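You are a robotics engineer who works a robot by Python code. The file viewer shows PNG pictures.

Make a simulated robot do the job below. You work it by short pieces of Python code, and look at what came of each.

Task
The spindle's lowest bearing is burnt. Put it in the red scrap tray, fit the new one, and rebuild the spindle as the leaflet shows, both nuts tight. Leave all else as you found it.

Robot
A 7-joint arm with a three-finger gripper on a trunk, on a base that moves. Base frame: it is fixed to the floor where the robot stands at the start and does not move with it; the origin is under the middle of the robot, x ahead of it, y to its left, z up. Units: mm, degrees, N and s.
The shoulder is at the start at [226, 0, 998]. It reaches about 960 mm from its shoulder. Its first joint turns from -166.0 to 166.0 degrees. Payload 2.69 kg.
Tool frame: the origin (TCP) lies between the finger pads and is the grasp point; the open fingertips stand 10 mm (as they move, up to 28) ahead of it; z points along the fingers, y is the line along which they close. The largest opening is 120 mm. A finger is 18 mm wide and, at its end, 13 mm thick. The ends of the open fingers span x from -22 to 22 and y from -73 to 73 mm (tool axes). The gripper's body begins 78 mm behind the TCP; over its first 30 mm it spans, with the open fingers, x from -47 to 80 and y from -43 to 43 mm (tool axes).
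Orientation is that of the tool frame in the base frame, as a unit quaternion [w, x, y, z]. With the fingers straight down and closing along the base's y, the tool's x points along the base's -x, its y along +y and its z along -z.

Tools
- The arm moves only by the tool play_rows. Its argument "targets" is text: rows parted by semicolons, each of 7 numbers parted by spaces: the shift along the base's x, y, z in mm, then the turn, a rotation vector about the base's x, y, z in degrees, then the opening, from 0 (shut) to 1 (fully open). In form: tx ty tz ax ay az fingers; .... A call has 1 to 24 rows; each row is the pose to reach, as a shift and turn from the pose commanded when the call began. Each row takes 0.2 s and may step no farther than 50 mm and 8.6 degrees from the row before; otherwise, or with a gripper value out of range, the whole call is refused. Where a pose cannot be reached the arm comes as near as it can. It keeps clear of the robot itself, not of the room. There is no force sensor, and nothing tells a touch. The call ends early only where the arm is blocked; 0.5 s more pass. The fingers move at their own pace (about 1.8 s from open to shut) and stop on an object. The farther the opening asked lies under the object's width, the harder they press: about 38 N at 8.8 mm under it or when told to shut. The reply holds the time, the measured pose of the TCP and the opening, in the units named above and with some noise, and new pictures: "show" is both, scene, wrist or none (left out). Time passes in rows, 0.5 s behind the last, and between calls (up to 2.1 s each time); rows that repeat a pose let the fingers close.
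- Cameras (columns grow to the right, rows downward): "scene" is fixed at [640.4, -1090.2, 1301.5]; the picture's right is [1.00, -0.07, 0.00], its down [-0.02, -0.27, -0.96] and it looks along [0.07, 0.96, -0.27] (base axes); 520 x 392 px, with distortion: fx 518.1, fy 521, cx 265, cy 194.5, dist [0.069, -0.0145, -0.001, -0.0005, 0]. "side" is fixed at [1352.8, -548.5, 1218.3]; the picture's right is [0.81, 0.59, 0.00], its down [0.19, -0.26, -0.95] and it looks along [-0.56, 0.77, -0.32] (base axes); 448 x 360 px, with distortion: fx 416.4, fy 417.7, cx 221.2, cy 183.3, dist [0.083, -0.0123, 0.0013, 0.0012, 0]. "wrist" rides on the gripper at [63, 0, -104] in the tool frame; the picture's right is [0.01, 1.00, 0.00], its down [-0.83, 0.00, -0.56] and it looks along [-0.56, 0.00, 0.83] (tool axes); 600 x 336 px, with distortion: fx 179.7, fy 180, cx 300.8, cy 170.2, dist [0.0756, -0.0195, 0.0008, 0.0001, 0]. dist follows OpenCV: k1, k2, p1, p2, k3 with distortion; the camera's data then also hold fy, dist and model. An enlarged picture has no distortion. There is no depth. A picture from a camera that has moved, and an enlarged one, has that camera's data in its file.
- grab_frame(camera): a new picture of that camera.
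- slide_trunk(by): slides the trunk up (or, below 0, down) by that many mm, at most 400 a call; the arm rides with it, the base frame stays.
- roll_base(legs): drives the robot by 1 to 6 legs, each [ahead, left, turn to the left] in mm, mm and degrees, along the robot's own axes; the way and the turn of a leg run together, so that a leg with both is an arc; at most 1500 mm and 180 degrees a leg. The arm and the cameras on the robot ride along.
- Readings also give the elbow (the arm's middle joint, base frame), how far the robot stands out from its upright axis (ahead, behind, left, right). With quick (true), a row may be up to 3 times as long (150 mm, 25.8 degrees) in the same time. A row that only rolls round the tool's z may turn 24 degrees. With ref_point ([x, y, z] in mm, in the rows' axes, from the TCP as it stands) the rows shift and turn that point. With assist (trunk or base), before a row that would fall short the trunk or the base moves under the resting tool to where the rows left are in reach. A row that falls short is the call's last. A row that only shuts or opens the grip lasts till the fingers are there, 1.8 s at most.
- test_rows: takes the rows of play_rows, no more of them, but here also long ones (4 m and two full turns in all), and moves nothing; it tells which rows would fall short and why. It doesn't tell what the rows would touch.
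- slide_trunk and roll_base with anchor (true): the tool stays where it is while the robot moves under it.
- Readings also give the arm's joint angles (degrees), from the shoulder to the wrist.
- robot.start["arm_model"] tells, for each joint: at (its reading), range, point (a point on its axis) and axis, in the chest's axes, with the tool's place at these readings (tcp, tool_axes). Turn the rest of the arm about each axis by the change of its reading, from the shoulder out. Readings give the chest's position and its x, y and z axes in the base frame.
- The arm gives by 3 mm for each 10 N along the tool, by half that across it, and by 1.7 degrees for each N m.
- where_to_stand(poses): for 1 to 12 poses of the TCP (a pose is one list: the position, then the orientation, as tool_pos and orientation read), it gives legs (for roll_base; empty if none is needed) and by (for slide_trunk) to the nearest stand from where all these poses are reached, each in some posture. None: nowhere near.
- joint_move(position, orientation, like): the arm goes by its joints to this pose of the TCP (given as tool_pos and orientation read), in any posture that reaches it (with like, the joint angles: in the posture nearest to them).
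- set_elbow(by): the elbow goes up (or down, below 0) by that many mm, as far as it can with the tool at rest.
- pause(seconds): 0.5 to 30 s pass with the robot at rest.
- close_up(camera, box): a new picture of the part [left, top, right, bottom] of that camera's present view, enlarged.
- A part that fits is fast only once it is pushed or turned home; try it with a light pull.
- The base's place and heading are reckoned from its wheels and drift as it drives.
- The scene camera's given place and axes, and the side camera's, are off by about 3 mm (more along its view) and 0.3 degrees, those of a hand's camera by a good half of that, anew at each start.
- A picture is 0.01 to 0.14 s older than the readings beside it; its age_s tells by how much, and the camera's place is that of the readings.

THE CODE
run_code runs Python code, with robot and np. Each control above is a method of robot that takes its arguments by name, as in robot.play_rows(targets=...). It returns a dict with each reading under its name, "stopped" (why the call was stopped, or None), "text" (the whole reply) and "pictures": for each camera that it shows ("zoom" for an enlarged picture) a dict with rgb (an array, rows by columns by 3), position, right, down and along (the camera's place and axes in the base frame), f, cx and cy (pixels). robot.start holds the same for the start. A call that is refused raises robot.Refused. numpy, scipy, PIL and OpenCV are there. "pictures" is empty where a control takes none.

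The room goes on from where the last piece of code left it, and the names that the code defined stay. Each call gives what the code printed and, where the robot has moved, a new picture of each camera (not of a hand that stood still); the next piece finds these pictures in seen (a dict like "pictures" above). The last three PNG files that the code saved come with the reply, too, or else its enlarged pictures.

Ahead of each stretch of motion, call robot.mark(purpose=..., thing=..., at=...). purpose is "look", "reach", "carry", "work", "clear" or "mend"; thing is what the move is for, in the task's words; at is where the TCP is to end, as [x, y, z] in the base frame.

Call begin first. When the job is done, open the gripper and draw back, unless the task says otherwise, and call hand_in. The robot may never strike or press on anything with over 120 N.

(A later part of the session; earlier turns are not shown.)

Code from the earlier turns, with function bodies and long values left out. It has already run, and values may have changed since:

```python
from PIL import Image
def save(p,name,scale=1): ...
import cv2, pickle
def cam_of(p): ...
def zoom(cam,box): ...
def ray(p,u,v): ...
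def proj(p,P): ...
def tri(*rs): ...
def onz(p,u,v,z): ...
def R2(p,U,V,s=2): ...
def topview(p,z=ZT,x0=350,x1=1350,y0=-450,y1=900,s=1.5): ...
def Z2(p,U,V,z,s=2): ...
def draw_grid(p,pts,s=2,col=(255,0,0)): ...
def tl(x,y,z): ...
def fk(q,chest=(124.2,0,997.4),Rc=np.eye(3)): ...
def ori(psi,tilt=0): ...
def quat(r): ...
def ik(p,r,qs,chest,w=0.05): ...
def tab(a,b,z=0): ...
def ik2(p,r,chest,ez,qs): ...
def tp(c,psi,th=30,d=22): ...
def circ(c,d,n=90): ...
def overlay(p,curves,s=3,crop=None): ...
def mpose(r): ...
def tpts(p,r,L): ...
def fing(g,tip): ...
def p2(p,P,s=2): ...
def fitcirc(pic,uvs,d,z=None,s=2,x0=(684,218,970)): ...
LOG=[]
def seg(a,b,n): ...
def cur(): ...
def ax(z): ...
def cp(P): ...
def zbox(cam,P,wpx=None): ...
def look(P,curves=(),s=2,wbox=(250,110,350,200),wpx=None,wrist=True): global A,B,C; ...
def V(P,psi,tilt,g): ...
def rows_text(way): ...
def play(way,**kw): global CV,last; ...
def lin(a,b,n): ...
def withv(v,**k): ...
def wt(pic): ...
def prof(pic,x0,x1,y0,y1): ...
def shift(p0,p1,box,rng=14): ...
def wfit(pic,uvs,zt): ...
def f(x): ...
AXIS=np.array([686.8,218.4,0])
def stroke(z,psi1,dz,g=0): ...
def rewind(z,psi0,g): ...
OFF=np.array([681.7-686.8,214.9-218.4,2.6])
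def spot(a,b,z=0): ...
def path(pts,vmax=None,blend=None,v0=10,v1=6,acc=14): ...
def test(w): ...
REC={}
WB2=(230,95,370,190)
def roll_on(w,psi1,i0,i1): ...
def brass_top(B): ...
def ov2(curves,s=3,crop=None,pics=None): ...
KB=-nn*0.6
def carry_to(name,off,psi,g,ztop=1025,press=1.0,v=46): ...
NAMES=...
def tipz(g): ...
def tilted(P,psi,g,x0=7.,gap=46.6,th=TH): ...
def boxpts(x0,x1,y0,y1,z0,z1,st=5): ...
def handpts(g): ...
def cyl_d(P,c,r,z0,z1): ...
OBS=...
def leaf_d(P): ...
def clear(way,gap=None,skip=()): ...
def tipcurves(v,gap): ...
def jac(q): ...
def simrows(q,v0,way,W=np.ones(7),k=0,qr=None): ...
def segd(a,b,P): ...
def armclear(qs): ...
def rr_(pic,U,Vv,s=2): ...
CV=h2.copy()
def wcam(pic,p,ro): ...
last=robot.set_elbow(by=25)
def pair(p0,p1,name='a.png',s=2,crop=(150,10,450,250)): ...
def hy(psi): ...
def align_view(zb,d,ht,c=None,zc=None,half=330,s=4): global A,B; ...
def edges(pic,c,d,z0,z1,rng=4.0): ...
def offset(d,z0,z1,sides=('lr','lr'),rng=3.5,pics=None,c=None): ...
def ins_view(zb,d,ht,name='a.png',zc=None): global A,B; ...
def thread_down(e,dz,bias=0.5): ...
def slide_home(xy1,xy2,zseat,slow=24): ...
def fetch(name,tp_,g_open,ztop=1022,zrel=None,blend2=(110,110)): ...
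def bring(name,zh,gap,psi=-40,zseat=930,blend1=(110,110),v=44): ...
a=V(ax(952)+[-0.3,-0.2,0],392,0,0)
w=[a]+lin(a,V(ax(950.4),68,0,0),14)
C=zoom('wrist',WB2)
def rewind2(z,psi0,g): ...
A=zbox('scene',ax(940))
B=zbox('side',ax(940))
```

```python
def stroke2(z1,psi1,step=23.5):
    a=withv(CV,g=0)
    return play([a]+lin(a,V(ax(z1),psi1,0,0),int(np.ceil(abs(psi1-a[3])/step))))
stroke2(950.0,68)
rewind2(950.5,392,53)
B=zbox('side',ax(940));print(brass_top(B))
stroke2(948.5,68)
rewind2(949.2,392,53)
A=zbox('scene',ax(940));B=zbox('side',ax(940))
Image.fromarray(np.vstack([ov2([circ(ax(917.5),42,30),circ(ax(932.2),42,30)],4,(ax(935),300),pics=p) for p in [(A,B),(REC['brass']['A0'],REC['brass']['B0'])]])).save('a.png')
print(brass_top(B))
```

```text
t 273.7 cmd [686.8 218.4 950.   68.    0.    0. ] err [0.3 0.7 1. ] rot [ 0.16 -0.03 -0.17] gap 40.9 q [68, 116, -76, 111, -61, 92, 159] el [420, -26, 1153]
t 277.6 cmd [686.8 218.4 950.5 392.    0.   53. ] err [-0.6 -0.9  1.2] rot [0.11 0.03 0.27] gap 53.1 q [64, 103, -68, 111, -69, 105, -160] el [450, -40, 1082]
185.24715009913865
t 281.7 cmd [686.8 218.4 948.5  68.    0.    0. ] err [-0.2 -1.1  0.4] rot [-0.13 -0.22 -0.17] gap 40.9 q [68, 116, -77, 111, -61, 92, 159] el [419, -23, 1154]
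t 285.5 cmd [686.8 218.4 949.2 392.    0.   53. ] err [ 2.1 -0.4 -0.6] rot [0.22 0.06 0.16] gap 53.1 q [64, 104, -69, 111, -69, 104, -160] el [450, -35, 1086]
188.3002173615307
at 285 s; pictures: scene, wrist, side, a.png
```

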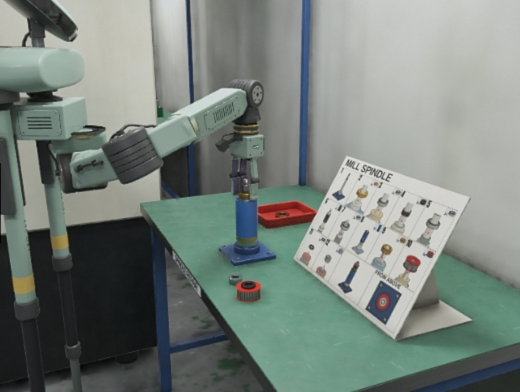

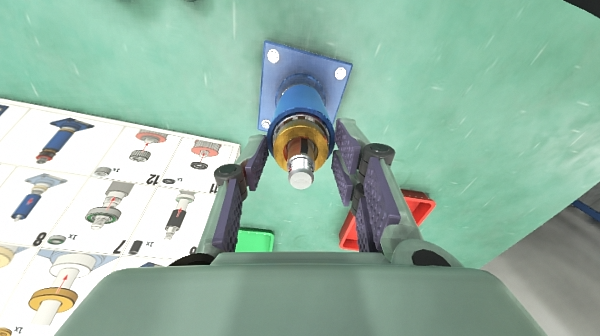

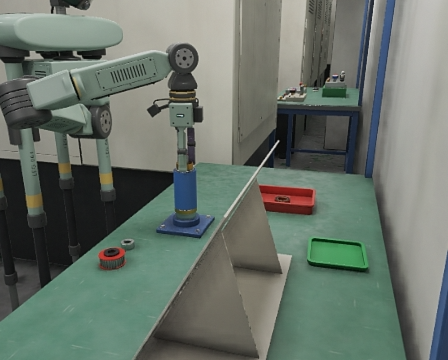

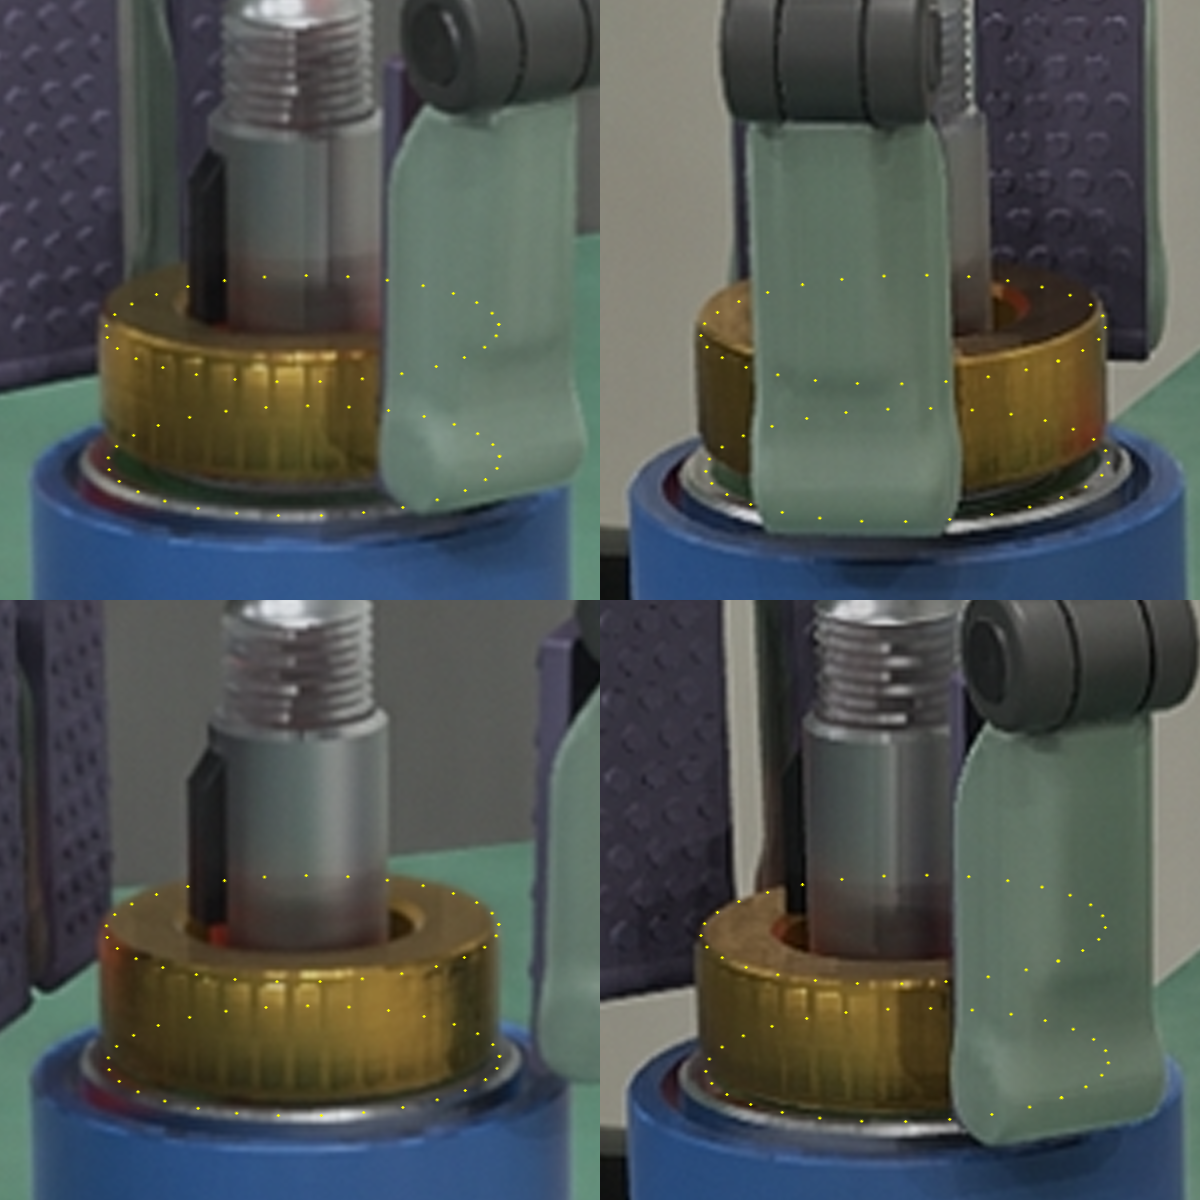

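```python
stroke2(947.3,68)
rewind2(947.8,392,53)
A=zbox('scene',ax(940));B=zbox('side',ax(940))
Image.fromarray(np.vstack([ov2([circ(ax(917.5),42,30),circ(ax(932.2),42,30)],4,(ax(935),300),pics=p) for p in [(A,B),(REC['brass']['A0'],REC['brass']['B0'])]])).save('a.png')
print(brass_top(B))
print(shift(REC['brass']['A0'],A,(215,200,275,240)))
```

```text
t 289.6 cmd [686.8 218.4 947.3  68.    0.    0. ] err [ 1.1  0.4 -0.3] rot [ 0.19  0.13 -0.02] gap 40.6 q [68, 115, -76, 111, -62, 93, 160] el [422, -26, 1149]
t 293.4 cmd [686.8 218.4 947.8 392.    0.   53. ] err [0.2 0.7 1.5] rot [-0.25  0.05  0.27] gap 53.2 q [63, 102, -68, 112, -70, 105, -159] el [455, -36, 1080]
191.3870224218004
(array([ 0.42, -1.23]), 0.7151528000831604)
at 293 s; pictures: scene, wrist, side, a.png
```

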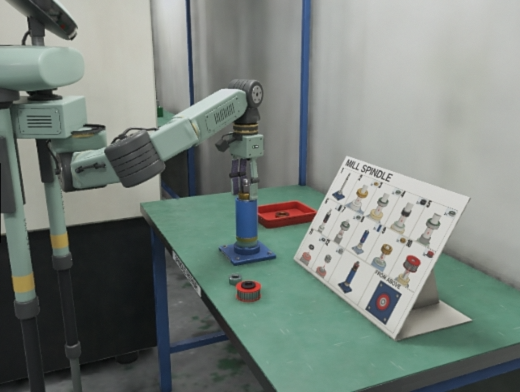

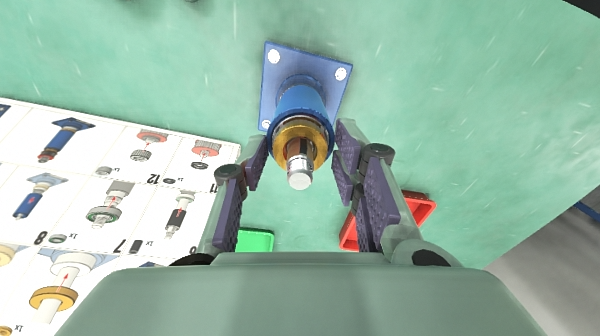

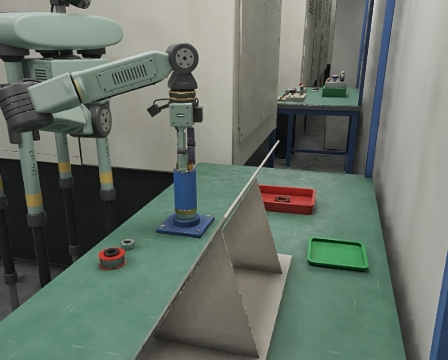

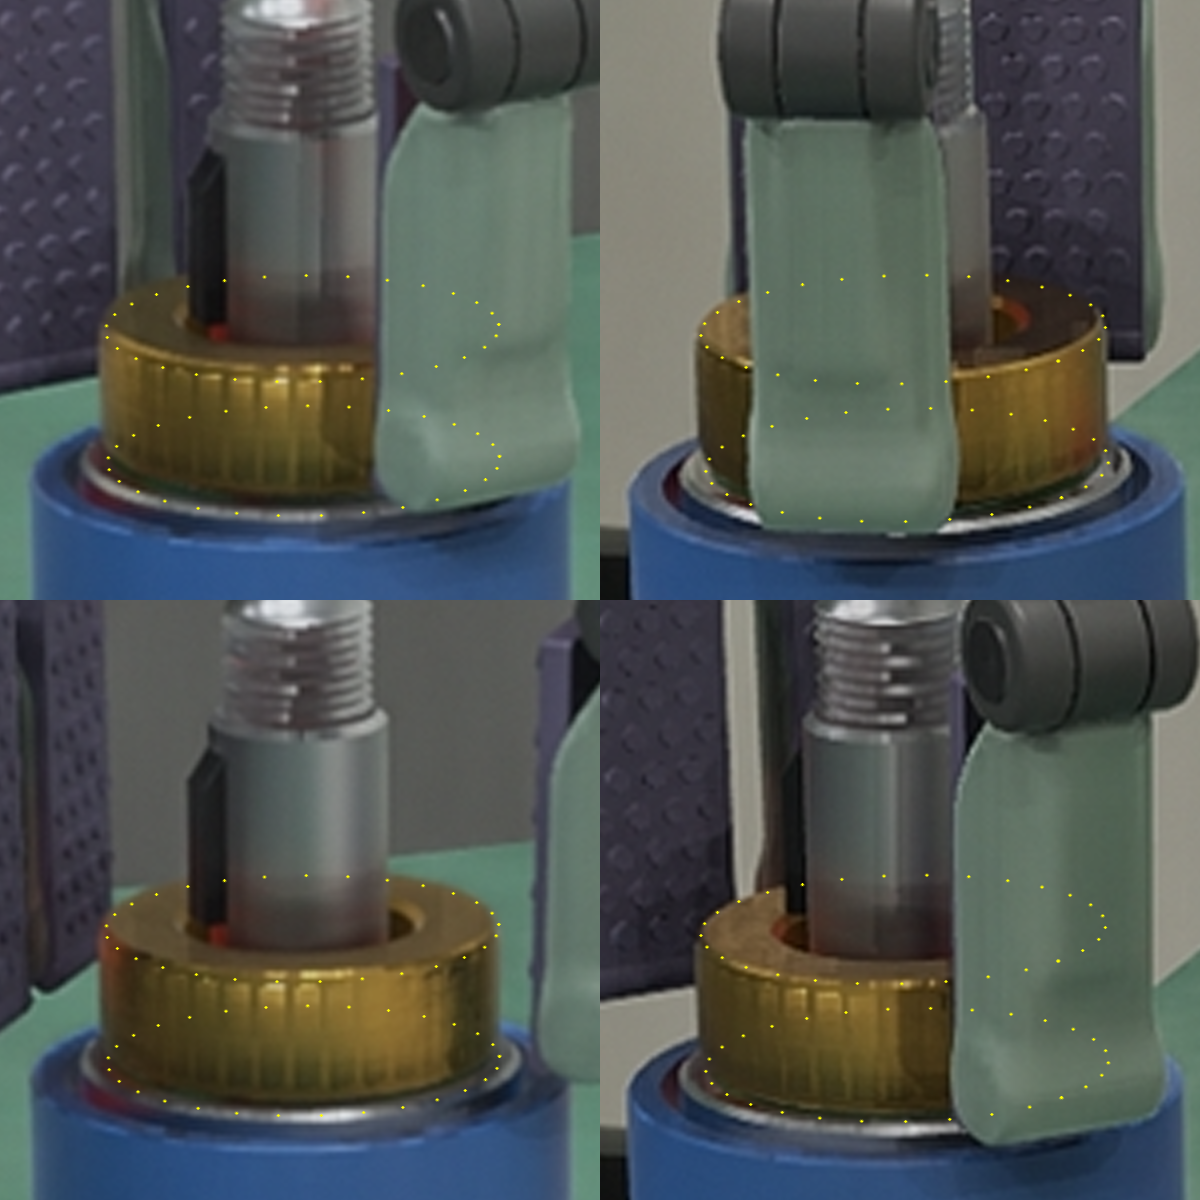

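```python
a=withv(CV,g=0)
w=[a]+[V(ax(z),p,0,0) for z,p in [(947.7,370),(947.6,347),(947.5,324),(947.4,304),(947.3,290),(947.3,280),(947.3,272)]]
play(w)
A=zbox('scene',ax(940));B=zbox('side',ax(940))
Image.fromarray(np.vstack([ov2([circ(ax(917.5),42,30),circ(ax(932.2),42,30)],4,(ax(935),300),pics=p) for p in [(A,B),(REC['brass']['A0'],REC['brass']['B0'])]])).save('a.png')
C=zoom('wrist',WB2);pair(REC['brass']['C0'],C,'c.png',s=2,crop=(150,60,450,330))
print(last['text'])
```

```text
t 296.0 cmd [686.8 218.4 947.3 272.    0.    0. ] err [0.2 0.7 1.5] rot [0.08 0.08 0.11] gap 40.9 q [67, 113, -75, 111, -63, 94, -44] el [424, -28, 1141]
time_s: 296.0
tool_pos: [687.0, 219.1, 948.8]
orientation: [-0.001, 0.694, 0.72, 0.0]
finger_gap: 40.9
joint angles: [67.2, 113.3, -75.2, 111.2, -62.8, 94.4, -43.8]
elbow: [423.7, -28.4, 1140.6]
joints allow a turn about the tool's z of: [50.0, -130.0]
trunk travel left (down, up): [-566.0, 47.0]
robot x, y, heading: [39.3, 257.8, 0.1]
stands out: [698.0, 306.0, 306.0, 363.0]
chest position: [167.1, 259.7, 988.4]
chest axes: [[1.0, 0.0026, 0.0002], [-0.0026, 1.0, 0.0], [-0.0002, 0.0, 1.0]]
at 296 s; pictures: scene, wrist, side, a.png, c.png
```

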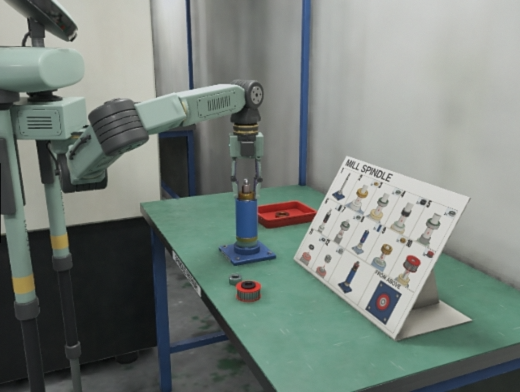

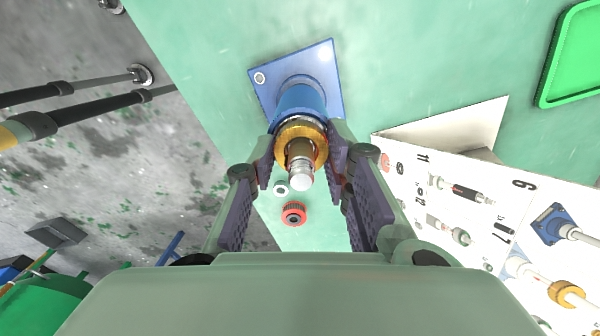

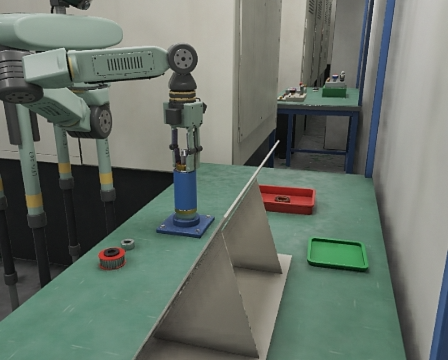

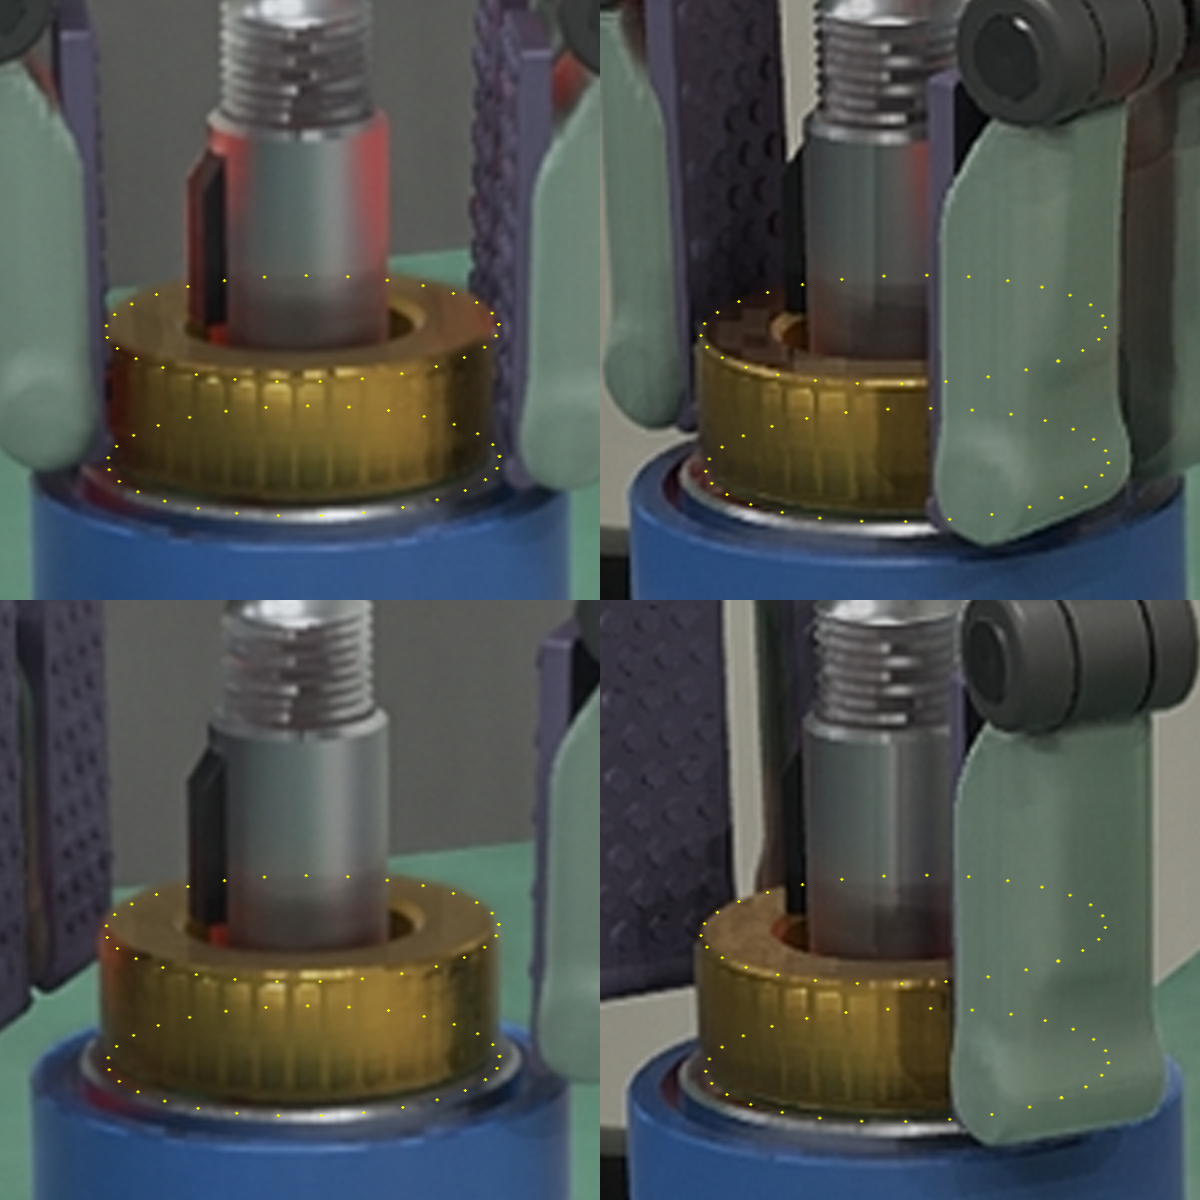

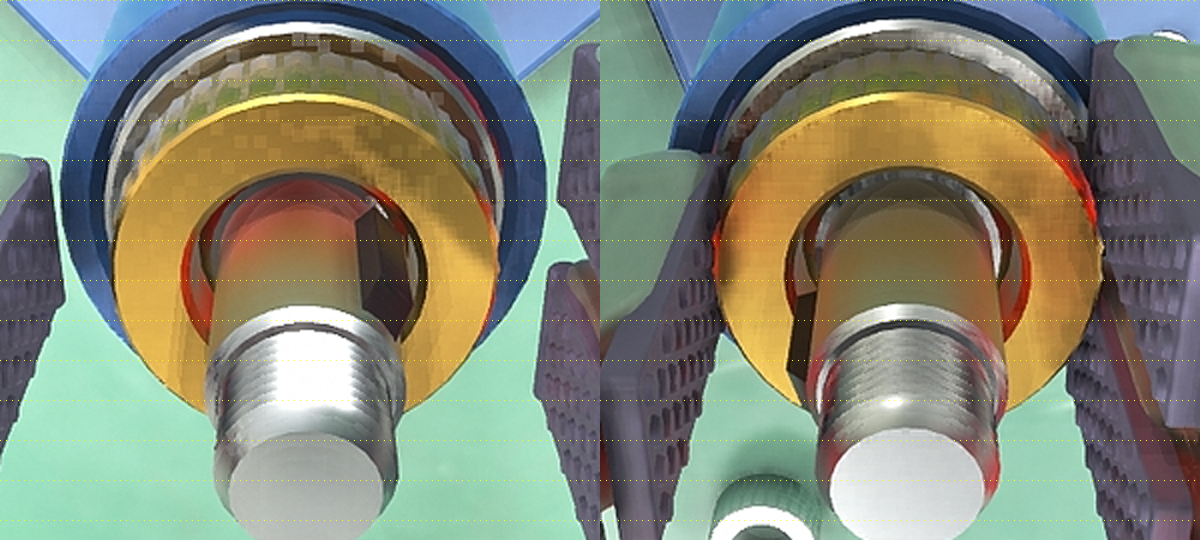

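```python
def tighten(psi_end,inc=24,n=3,thr=0.9):
    while CV[3]-inc>=psi_end-1e-6:
        play(lin(CV,withv(CV,psi=CV[3]-inc),n))
        p,r=mpose(last);e=(r*ori(CV[3],CV[4]).inv()).as_rotvec(degrees=True)
        if e[2]>thr: break
tighten(224)
A=zbox('scene',ax(940));B=zbox('side',ax(940))
Image.fromarray(np.vstack([ov2([circ(ax(917.5),42,30),circ(ax(932.2),42,30)],4,(ax(935),300),pics=p) for p in [(A,B),(REC['brass']['A0'],REC['brass']['B0'])]])).save('a.png')
```

```text
t 296.9 cmd [686.8 218.4 947.3 248.    0.    0. ] err [ 0.   1.4 -0.1] rot [ 0.32 -0.06  0.24] gap 40.9 q [67, 112, -74, 111, -64, 96, -19] el [430, -31, 1133]
t 297.9 cmd [686.8 218.4 947.3 224.    0.    0. ] err [0.  0.5 1. ] rot [ 0.15 -0.06  0.67] gap 40.9 q [67, 112, -74, 112, -64, 95, 4] el [425, -29, 1131]
at 298 s; pictures: scene, wrist, side, a.png
```

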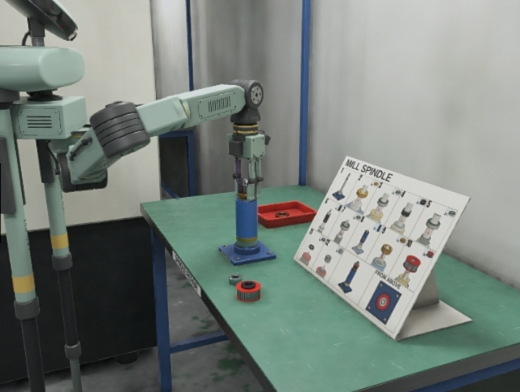

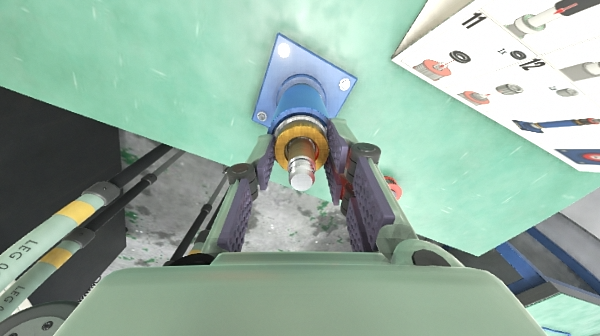

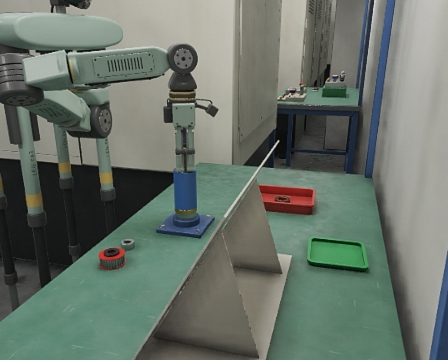

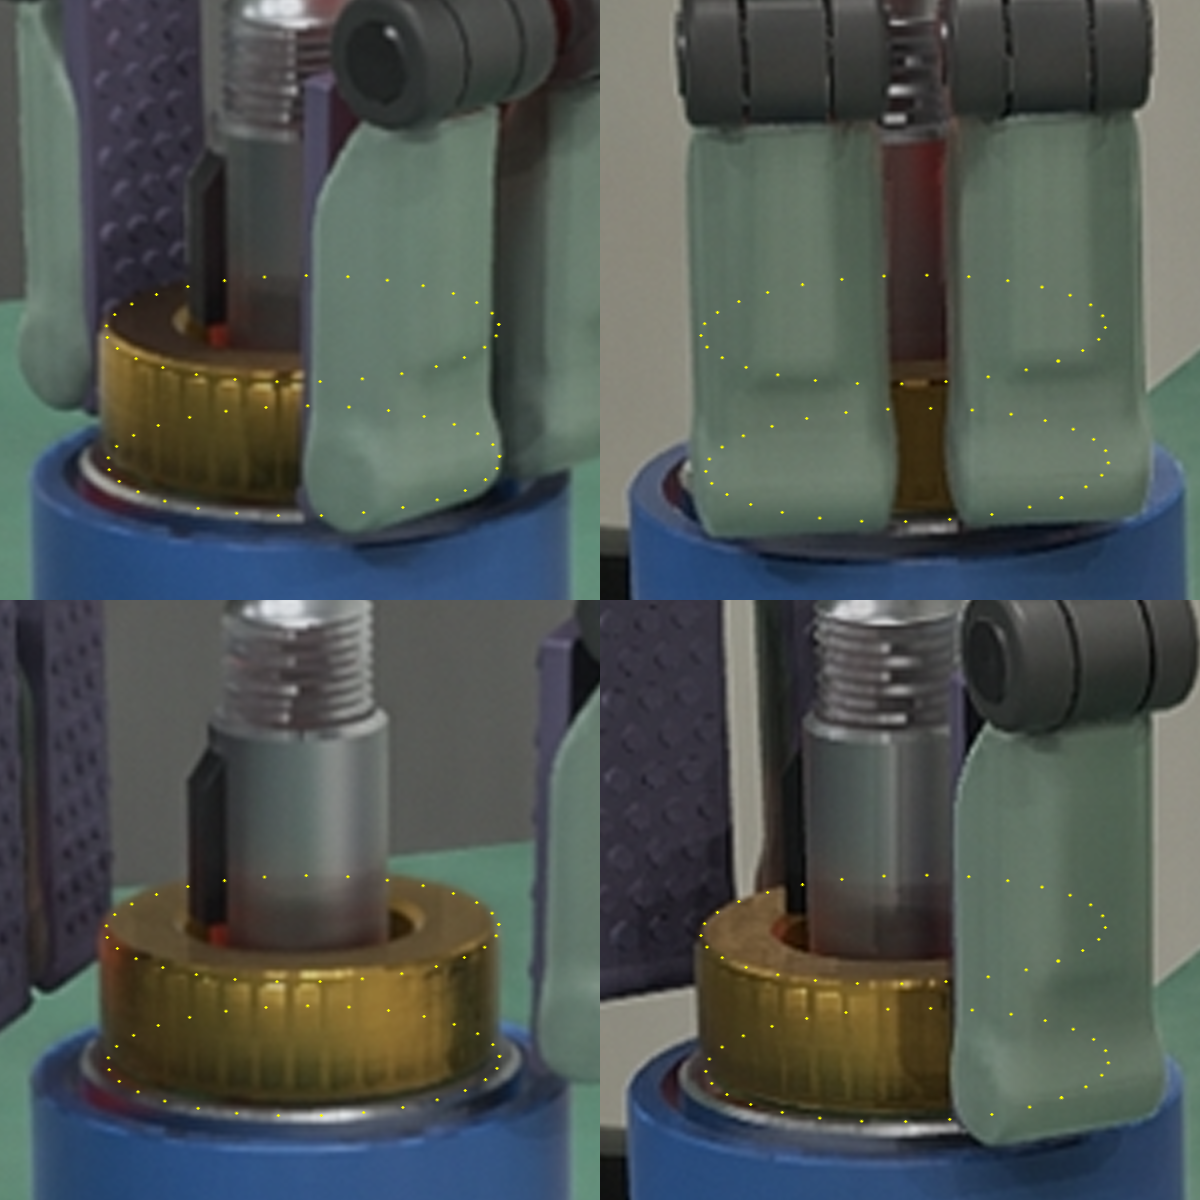

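```python
Ap=A
tighten(199,25,3)
A=zbox('scene',ax(940));B=zbox('side',ax(940))
Image.fromarray(np.hstack([cv2.resize(p['rgb'][170:260,195:325],None,fx=5,fy=5,interpolation=cv2.INTER_CUBIC) for p in (Ap,A)])).save('a.png')
C=zoom('wrist',WB2);pair(REC['brass']['C0'],C,'c.png',s=2,crop=(150,60,450,330))
```

```text
t 298.9 cmd [686.8 218.4 947.3 199.    0.    0. ] err [-0.2  0.4  0.8] rot [-0.02  0.11  0.56] gap 40.9 q [67, 113, -75, 111, -63, 95, 29] el [430, -28, 1137]
at 299 s; pictures: scene, wrist, side, a.png, c.png
```

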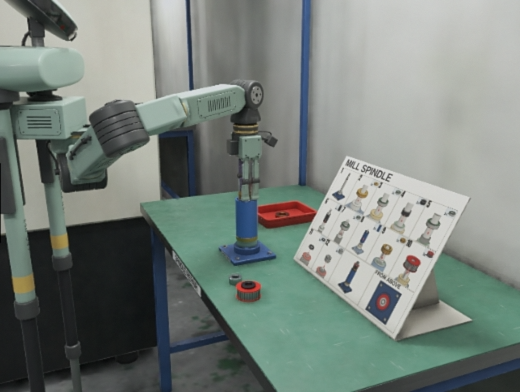

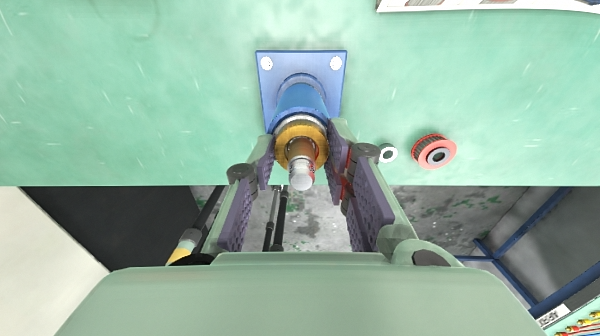

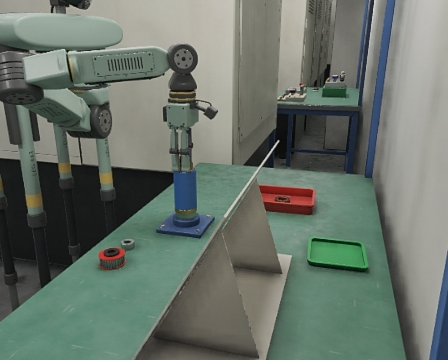

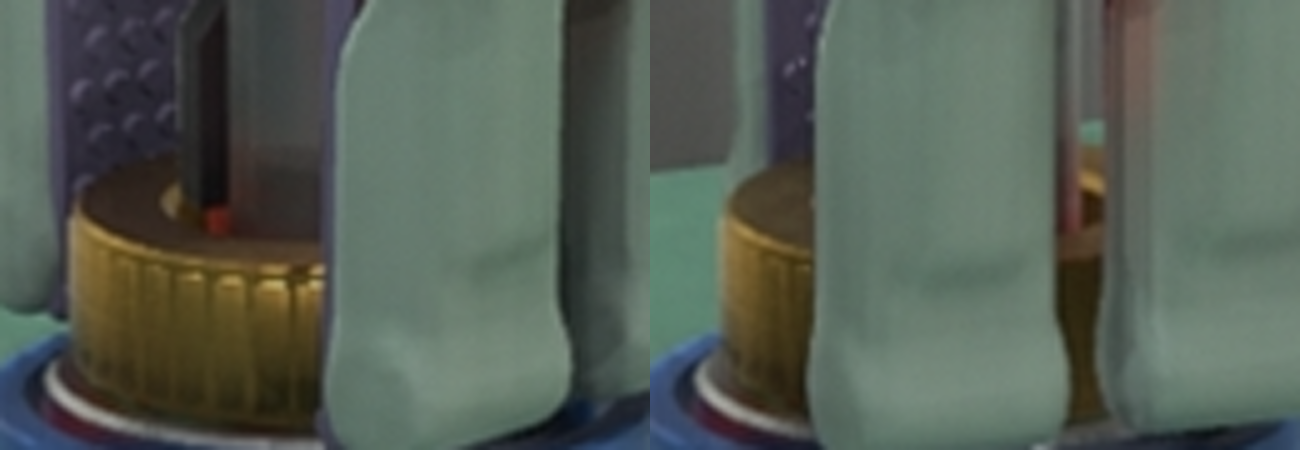

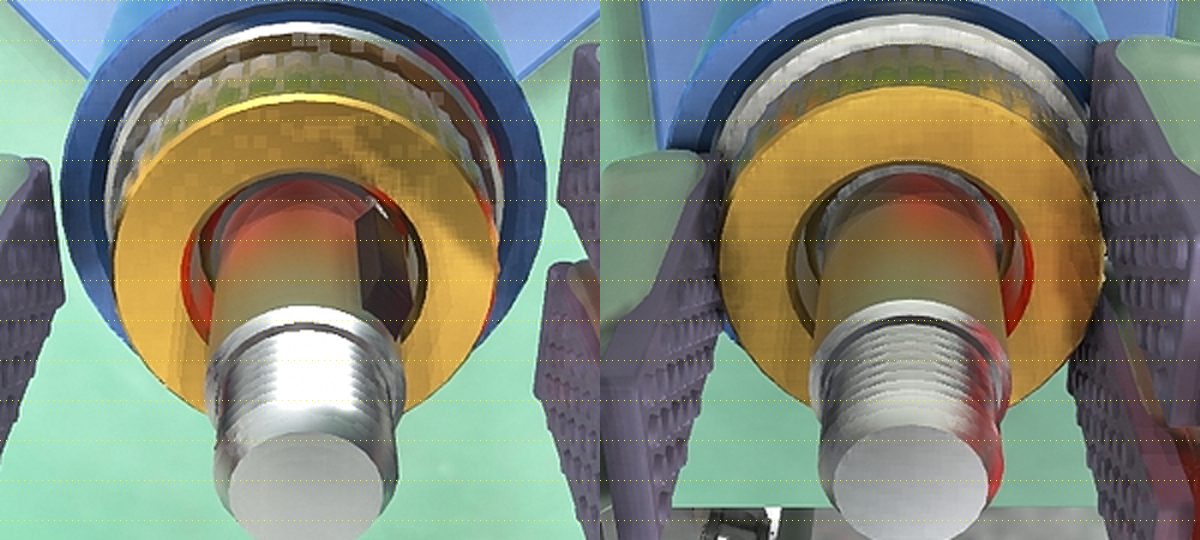

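```python
def unwrap(pic,d,z0,z1,a0,a1,c=None,n=None):
    c=AXIS if c is None else c
    o=pic['position']-OFF;v=(c-o)[:2];v/=np.linalg.norm(v);rt=np.array([v[1],-v[0],0]);v=np.r_[v,0]
    ang=np.radians(np.arange(a0,a1,0.15));Z=np.arange(z1,z0,-0.08)
    P=c*[1,1,0]-0.44*rt+(d/2*(np.sin(ang)[:,None]*rt-np.cos(ang)[:,None]*v))[None]+Z[:,None,None]*np.array([0,0,1.])
    uv=proj(pic,cp(P.reshape(-1,3))).astype(np.float32).reshape(len(Z),len(ang),2)
    return cv2.remap(pic['rgb'],uv[...,0],uv[...,1],cv2.INTER_CUBIC)
def stack(pics,*a):
    return np.vstack([unwrap(p,*a) for p in pics])
An=[zbox('scene',ax(940)) for i in range(3)]
A=dict(An[0]);A['rgb']=np.mean([p['rgb'] for p in An],0).astype(np.uint8)
im=stack([REC['brass']['A0'],Ap,A],42.6,916,936,-88,30)
Image.fromarray(np.clip(im.astype(float)*1.7,0,255).astype(np.uint8)).save('a.png')
for cv,l in LOG[:22]:
    p,r=mpose(l);print(cv.round(0),(r*ori(cv[3],cv[4]).inv()).as_rotvec(degrees=True).round(2),l['finger_gap'])
```

```text
Traceback (most recent call last):
  File "code114", line 14, in <module>
    for cv,l in LOG[:22]:
        ^^^^
ValueError: too many values to unpack (expected 2)
at 299 s; pictures: a.png
```

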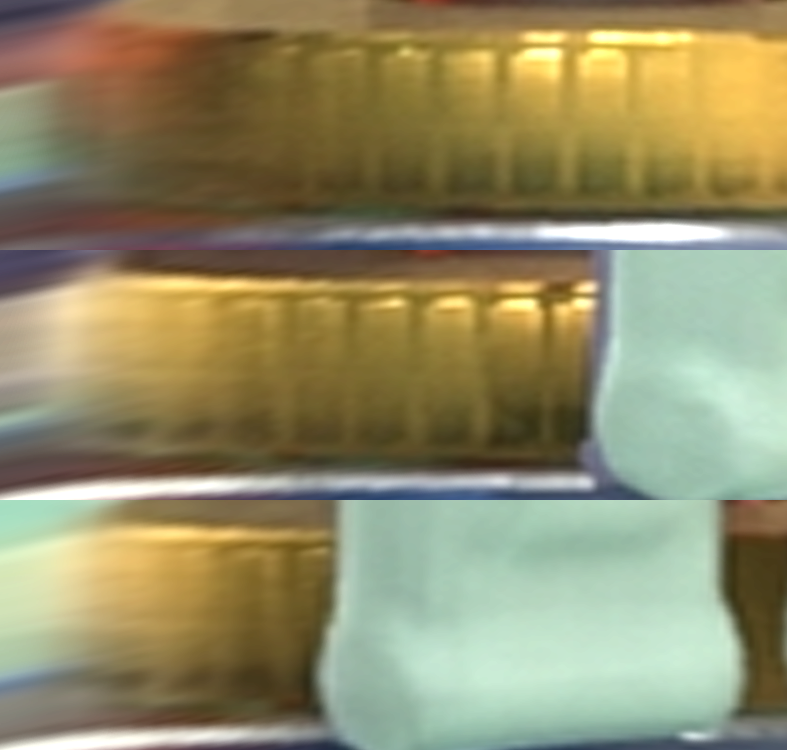

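```python
Bn=[zbox('side',ax(940)) for i in range(4)]
B=dict(Bn[0]);B['rgb']=np.mean([p['rgb'] for p in Bn],0).astype(np.uint8)
im=stack([REC['brass']['B0'],B],42.6,916,936,-88,88)
Image.fromarray(np.clip(im.astype(float)*1.9,0,255).astype(np.uint8)).save('a.png')
R=REC['pulley']
pair(R['Cg'],R['C'],'b.png',s=1,crop=(0,0,600,336))
pair(R['Cl0'],R['Cl'],'c.png',s=1,crop=(0,0,600,336))
print([(k,R[k]['f'],R[k]['cx'],R[k]['cy']) for k in ('C0','Cg','C','Cl0','Cl')])
```

```text
[('C0', 634.9, 302.6, 262.1), ('Cg', 634.9, 302.6, 262.1), ('C', 634.9, 302.6, 262.1), ('Cl0', 634.9, 302.6, 262.1), ('Cl', 634.9, 302.6, 262.1)]
at 299 s; pictures: a.png, b.png, c.png
```

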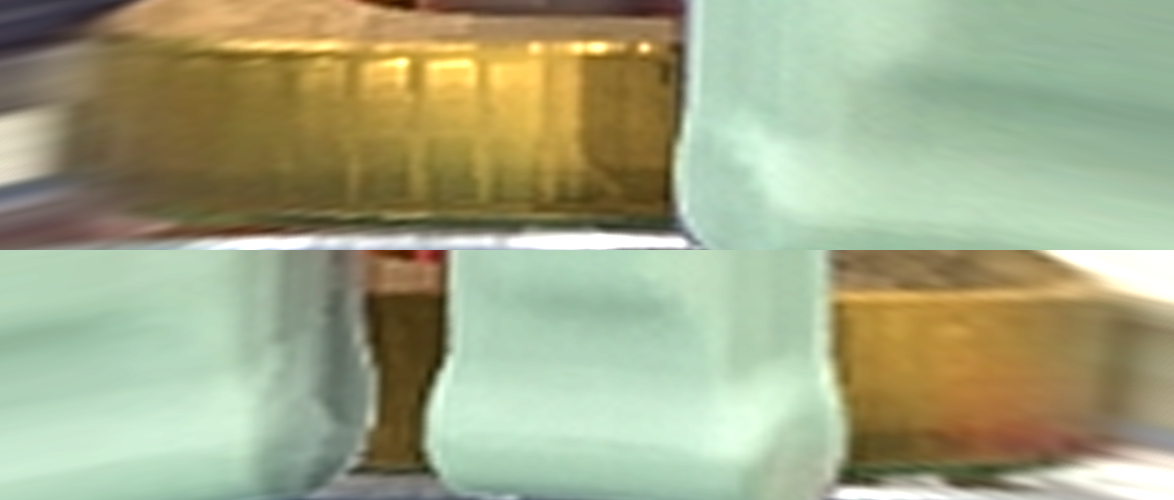

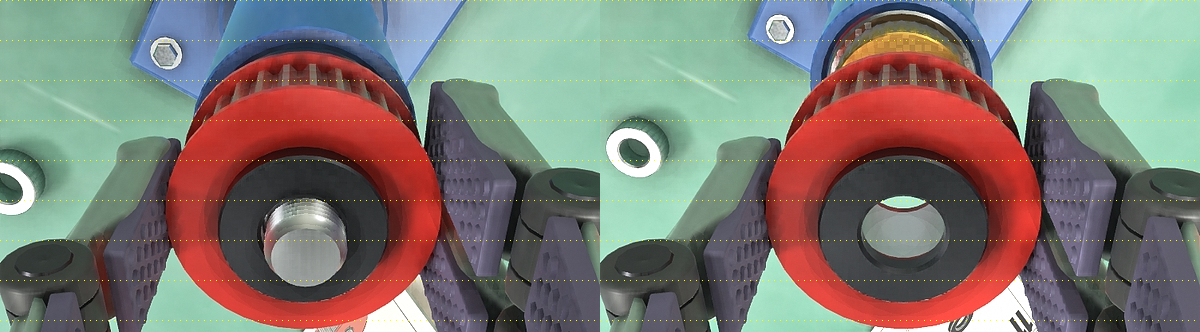

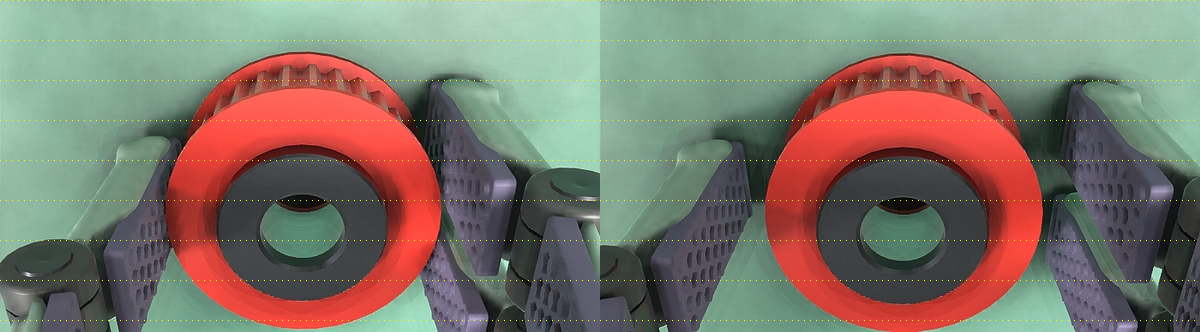

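```python
CV[3]-=360
robot.mark(purpose='clear',thing=NAMES['brass'],at=ax(1015).tolist())
play([withv(CV,z=948.5,g=54)])
L=REC['pulley']['lay'];tp_=V(np.r_[L[:2],789.2],-40,0,70)
w=path([withv(CV,z=1020,psi=-147,g=62),withv(tp_,z=1020,psi=-92),withv(tp_,z=tp_[2]+40),tp_],vmax=[40,46,46,16],blend=[(20,40),(110,110),0],v1=4)
t=test(w);print(len(w),t,clear(w));print(np.round(w)[:,:4].tolist());assert 'every row' in t
cl=clear(w);assert cl.get('leaflet',99)>15 and cl.get('nut',99)>6 and cl['pulley']>4
robot.mark(purpose='reach',thing=NAMES['pulley'],at=tp_[:3].tolist())
play(w);fetch.prev=NAMES['pulley']
C=zoom('wrist',WB2)
pair(REC['pulley']['Cl'],C,'c.png',s=1,crop=(0,0,600,336))
print(shift(REC['pulley']['Cl'],C,(200,60,410,310)),shift(REC['pulley']['Cl0'],C,(200,60,410,310)))
Bn=[zbox('side',ax(940)) for i in range(3)]
B=dict(Bn[0]);B['rgb']=np.mean([p['rgb'] for p in Bn],0).astype(np.uint8)
im=stack([REC['brass']['B0'],B],42.6,916,936,-88,88);print(brass_top(B))
Image.fromarray(np.clip(im.astype(float)*1.5,0,255).astype(np.uint8)).save('a.png')
```

```text
t 299.6 cmd [ 686.8  218.4  948.5 -161.     0.    54. ] err [ 0.5  1.5 -0.1] rot [-0.04  0.23 -0.11] gap 54.1 q [67, 113, -75, 111, -63, 95, 30] el [428, -28, 1139]
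20 every row is in reach {'shaft25': 14.7, 'shaft19': 17.7, 'shaft16': 19.2, 'key': 24.1, 'pulley': 7.0, 'nut': 27.1, 'table': 3.5}
[[687.0, 218.0, 963.0, -158.0], [687.0, 218.0, 990.0, -153.0], [687.0, 210.0, 1016.0, -146.0], [686.0, 179.0, 1020.0, -138.0], [685.0, 145.0, 1020.0, -130.0], [684.0, 110.0, 1020.0, -122.0], [683.0, 75.0, 1020.0, -115.0], [682.0, 42.0, 1019.0, -107.0], [681.0, 15.0, 1013.0, -99.0], [681.0, -5.0, 1000.0, -91.0], [680.0, -18.0, 982.0, -83.0], [680.0, -24.0, 958.0, -75.0], [680.0, -24.0, 929.0, -67.0], [680.0, -24.0, 900.0, -59.0], [680.0, -24.0, 872.0, -52.0], [680.0, -24.0, 847.0, -45.0], [680.0, -24.0, 831.0, -40.0], [680.0, -24.0, 816.0, -40.0], [680.0, -24.0, 800.0, -40.0], [680.0, -24.0, 789.0, -40.0]]
t 304.0 cmd [680.  -23.8 789.2 -40.    0.   70. ] err [ 0.3 -0.6 -0.1] rot [ 0.15  0.07 -0.24] gap 69.8 q [86, 94, -88, 103, -86, 91, -123] el [326, -94, 1016]
(array([5.77, 0.51]), 0.9545834064483643) (array([6.24, 2.53]), 0.9661999940872192)
190.60826310876263
at 304 s; pictures: scene, wrist, side, c.png, a.png
```

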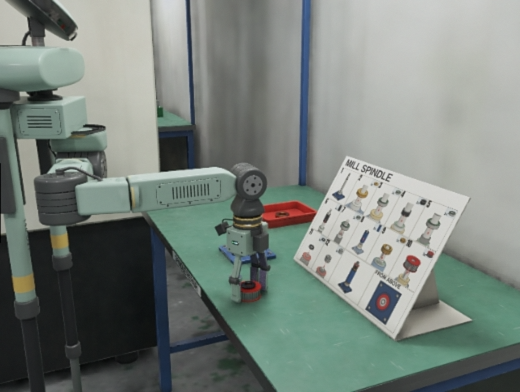

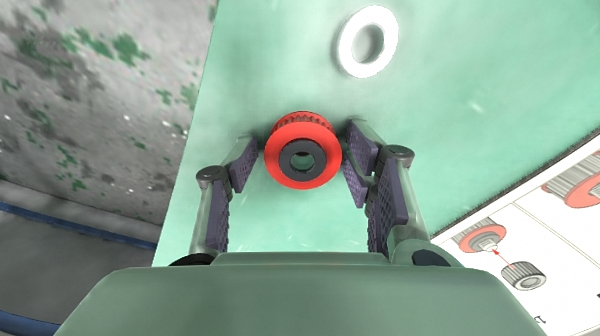

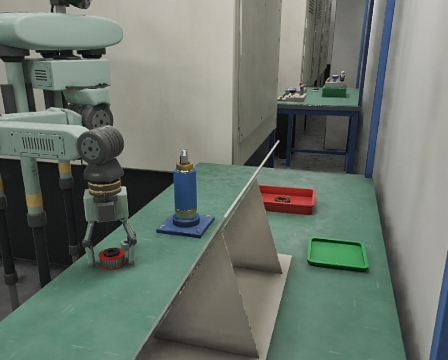

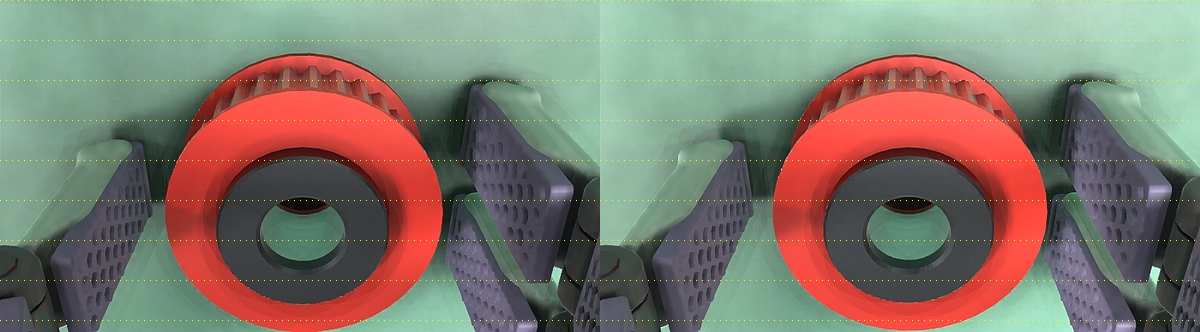

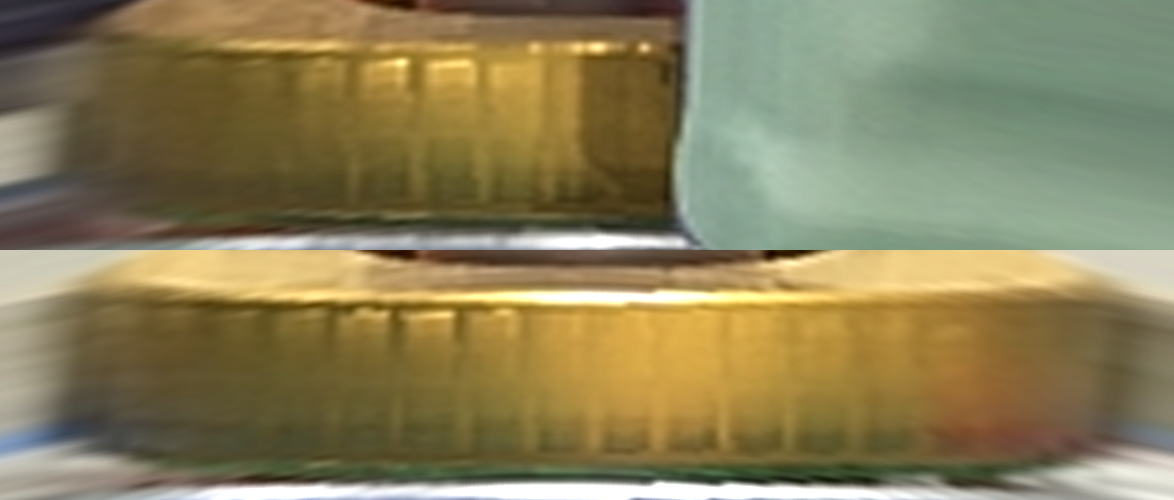

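```python
h,y=hy(-40)
a=CV.copy();a[:3]+=0.9*y;a[2]=789.0
play([withv(a,g=64),withv(a,g=0)]);assert abs(last['finger_gap']-55.1)<1.8
C=zoom('wrist',WB2);REC['pulley']['Cp']=C
pair(REC['pulley']['Cg'],C,'c.png',s=2,crop=(150,30,450,330))
print(shift(REC['pulley']['Cl0'],C,(200,60,410,310)),shift(REC['pulley']['Cl0'],C,(250,62,360,92)))
OBS.pop('pulley')
zh=1006;hv=V(ax(zh),-40,0,0)
w=path([withv(CV,z=zh+16),withv(hv,z=zh+16),hv],vmax=[40,40,12],blend=[(110,100),(35,8)],v0=6,v1=5,acc=10)
t=test(w);print(len(w),t,clear(w,55));print(np.round(w)[:,:3].tolist())
```

```text
t 305.1 cmd [680.6 -23.1 789.  -40.    0.    0. ] err [ 0.4 -0.1 -0.9] rot [ 0.15  0.07 -0.24] gap 55.1 q [86, 94, -88, 103, -86, 91, -123] el [326, -93, 1018]
(array([ 0.  , -1.11]), 0.9904386401176453) (array([-0.49, -1.3 ]), 0.9415215849876404)
15 every row is in reach {'shaft19': 29.3, 'shaft16': 20.8, 'key': 29.9, 'nut': 27.1, 'table': 3.9}
[[681.0, -23.0, 799.0], [681.0, -23.0, 818.0], [681.0, -23.0, 847.0], [681.0, -23.0, 883.0], [681.0, -23.0, 921.0], [681.0, -17.0, 959.0], [681.0, -0.0, 992.0], [682.0, 30.0, 1014.0], [683.0, 67.0, 1022.0], [684.0, 105.0, 1022.0], [685.0, 143.0, 1022.0], [686.0, 178.0, 1022.0], [686.0, 203.0, 1021.0], [687.0, 218.0, 1015.0], [687.0, 218.0, 1006.0]]
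at 305 s; pictures: scene, wrist, side, c.png
```

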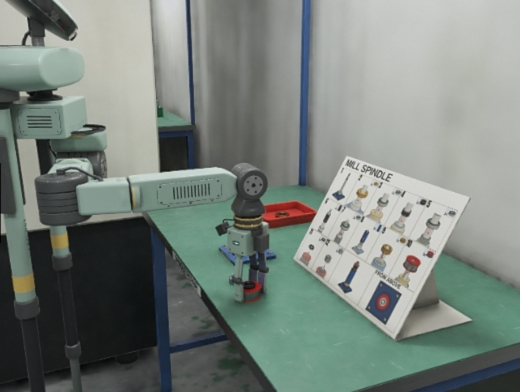

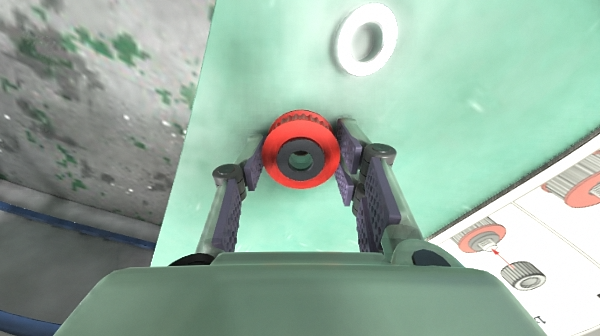

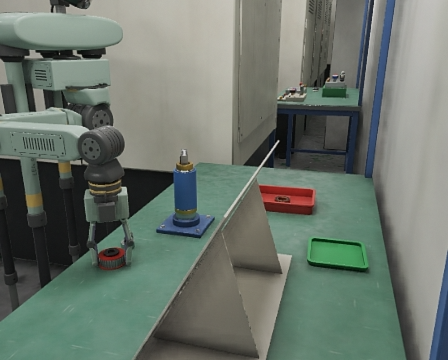

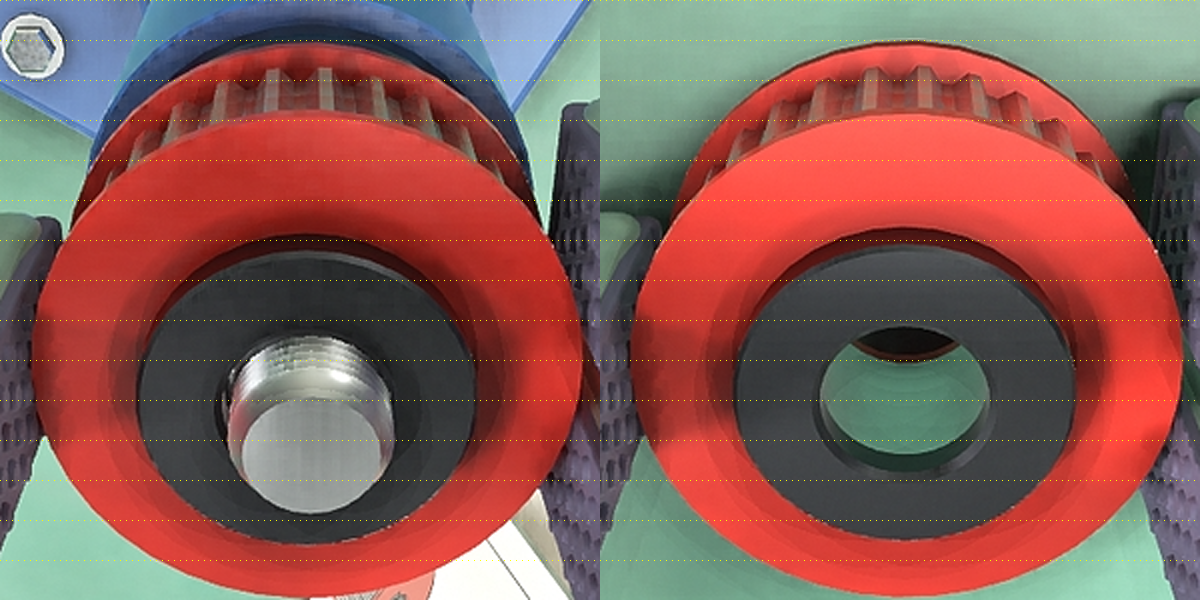

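```python
robot.mark(purpose='carry',thing=NAMES['pulley'],at=ax(962).tolist())
play(w)
A=zbox('scene',ax(970));B=zbox('side',ax(970))
R=REC['pulley']
Image.fromarray(np.vstack([ov2([circ(ax(977),56,30),circ(ax(1001),56,30),circ(ax(970.5),12.6,12)],4,(ax(980),330),pics=p) for p in [(A,B),(R['A'],R['B'])]])).save('a.png')
C=zoom('wrist',WB2);pair(R['C'],C,'c.png',s=2,crop=(150,0,450,330))
offset(56,977.5,979);offset(56,978.5,980,pics=(R['A'],R['B']))
```

```text
t 308.6 cmd [ 686.8  218.4 1006.   -40.     0.     0. ] err [ 1.1  1.3 -0.2] rot [ 0.08  0.22 -0.24] gap 55.1 q [66, 115, -69, 106, -60, 101, -92] el [431, -20, 1154]
  A [-1.92  3.52 -2.   54.35]
  B [ 1.69 79.41  0.98 50.95]
  offset from the shaft [-1.4  4.3]
  A [-2.72  6.72 -2.81 47.79]
  B [  2.6   99.5   -0.01 180.06]
  offset from the shaft [-2.17  5.12]
at 309 s; pictures: scene, wrist, side, a.png, c.png
```

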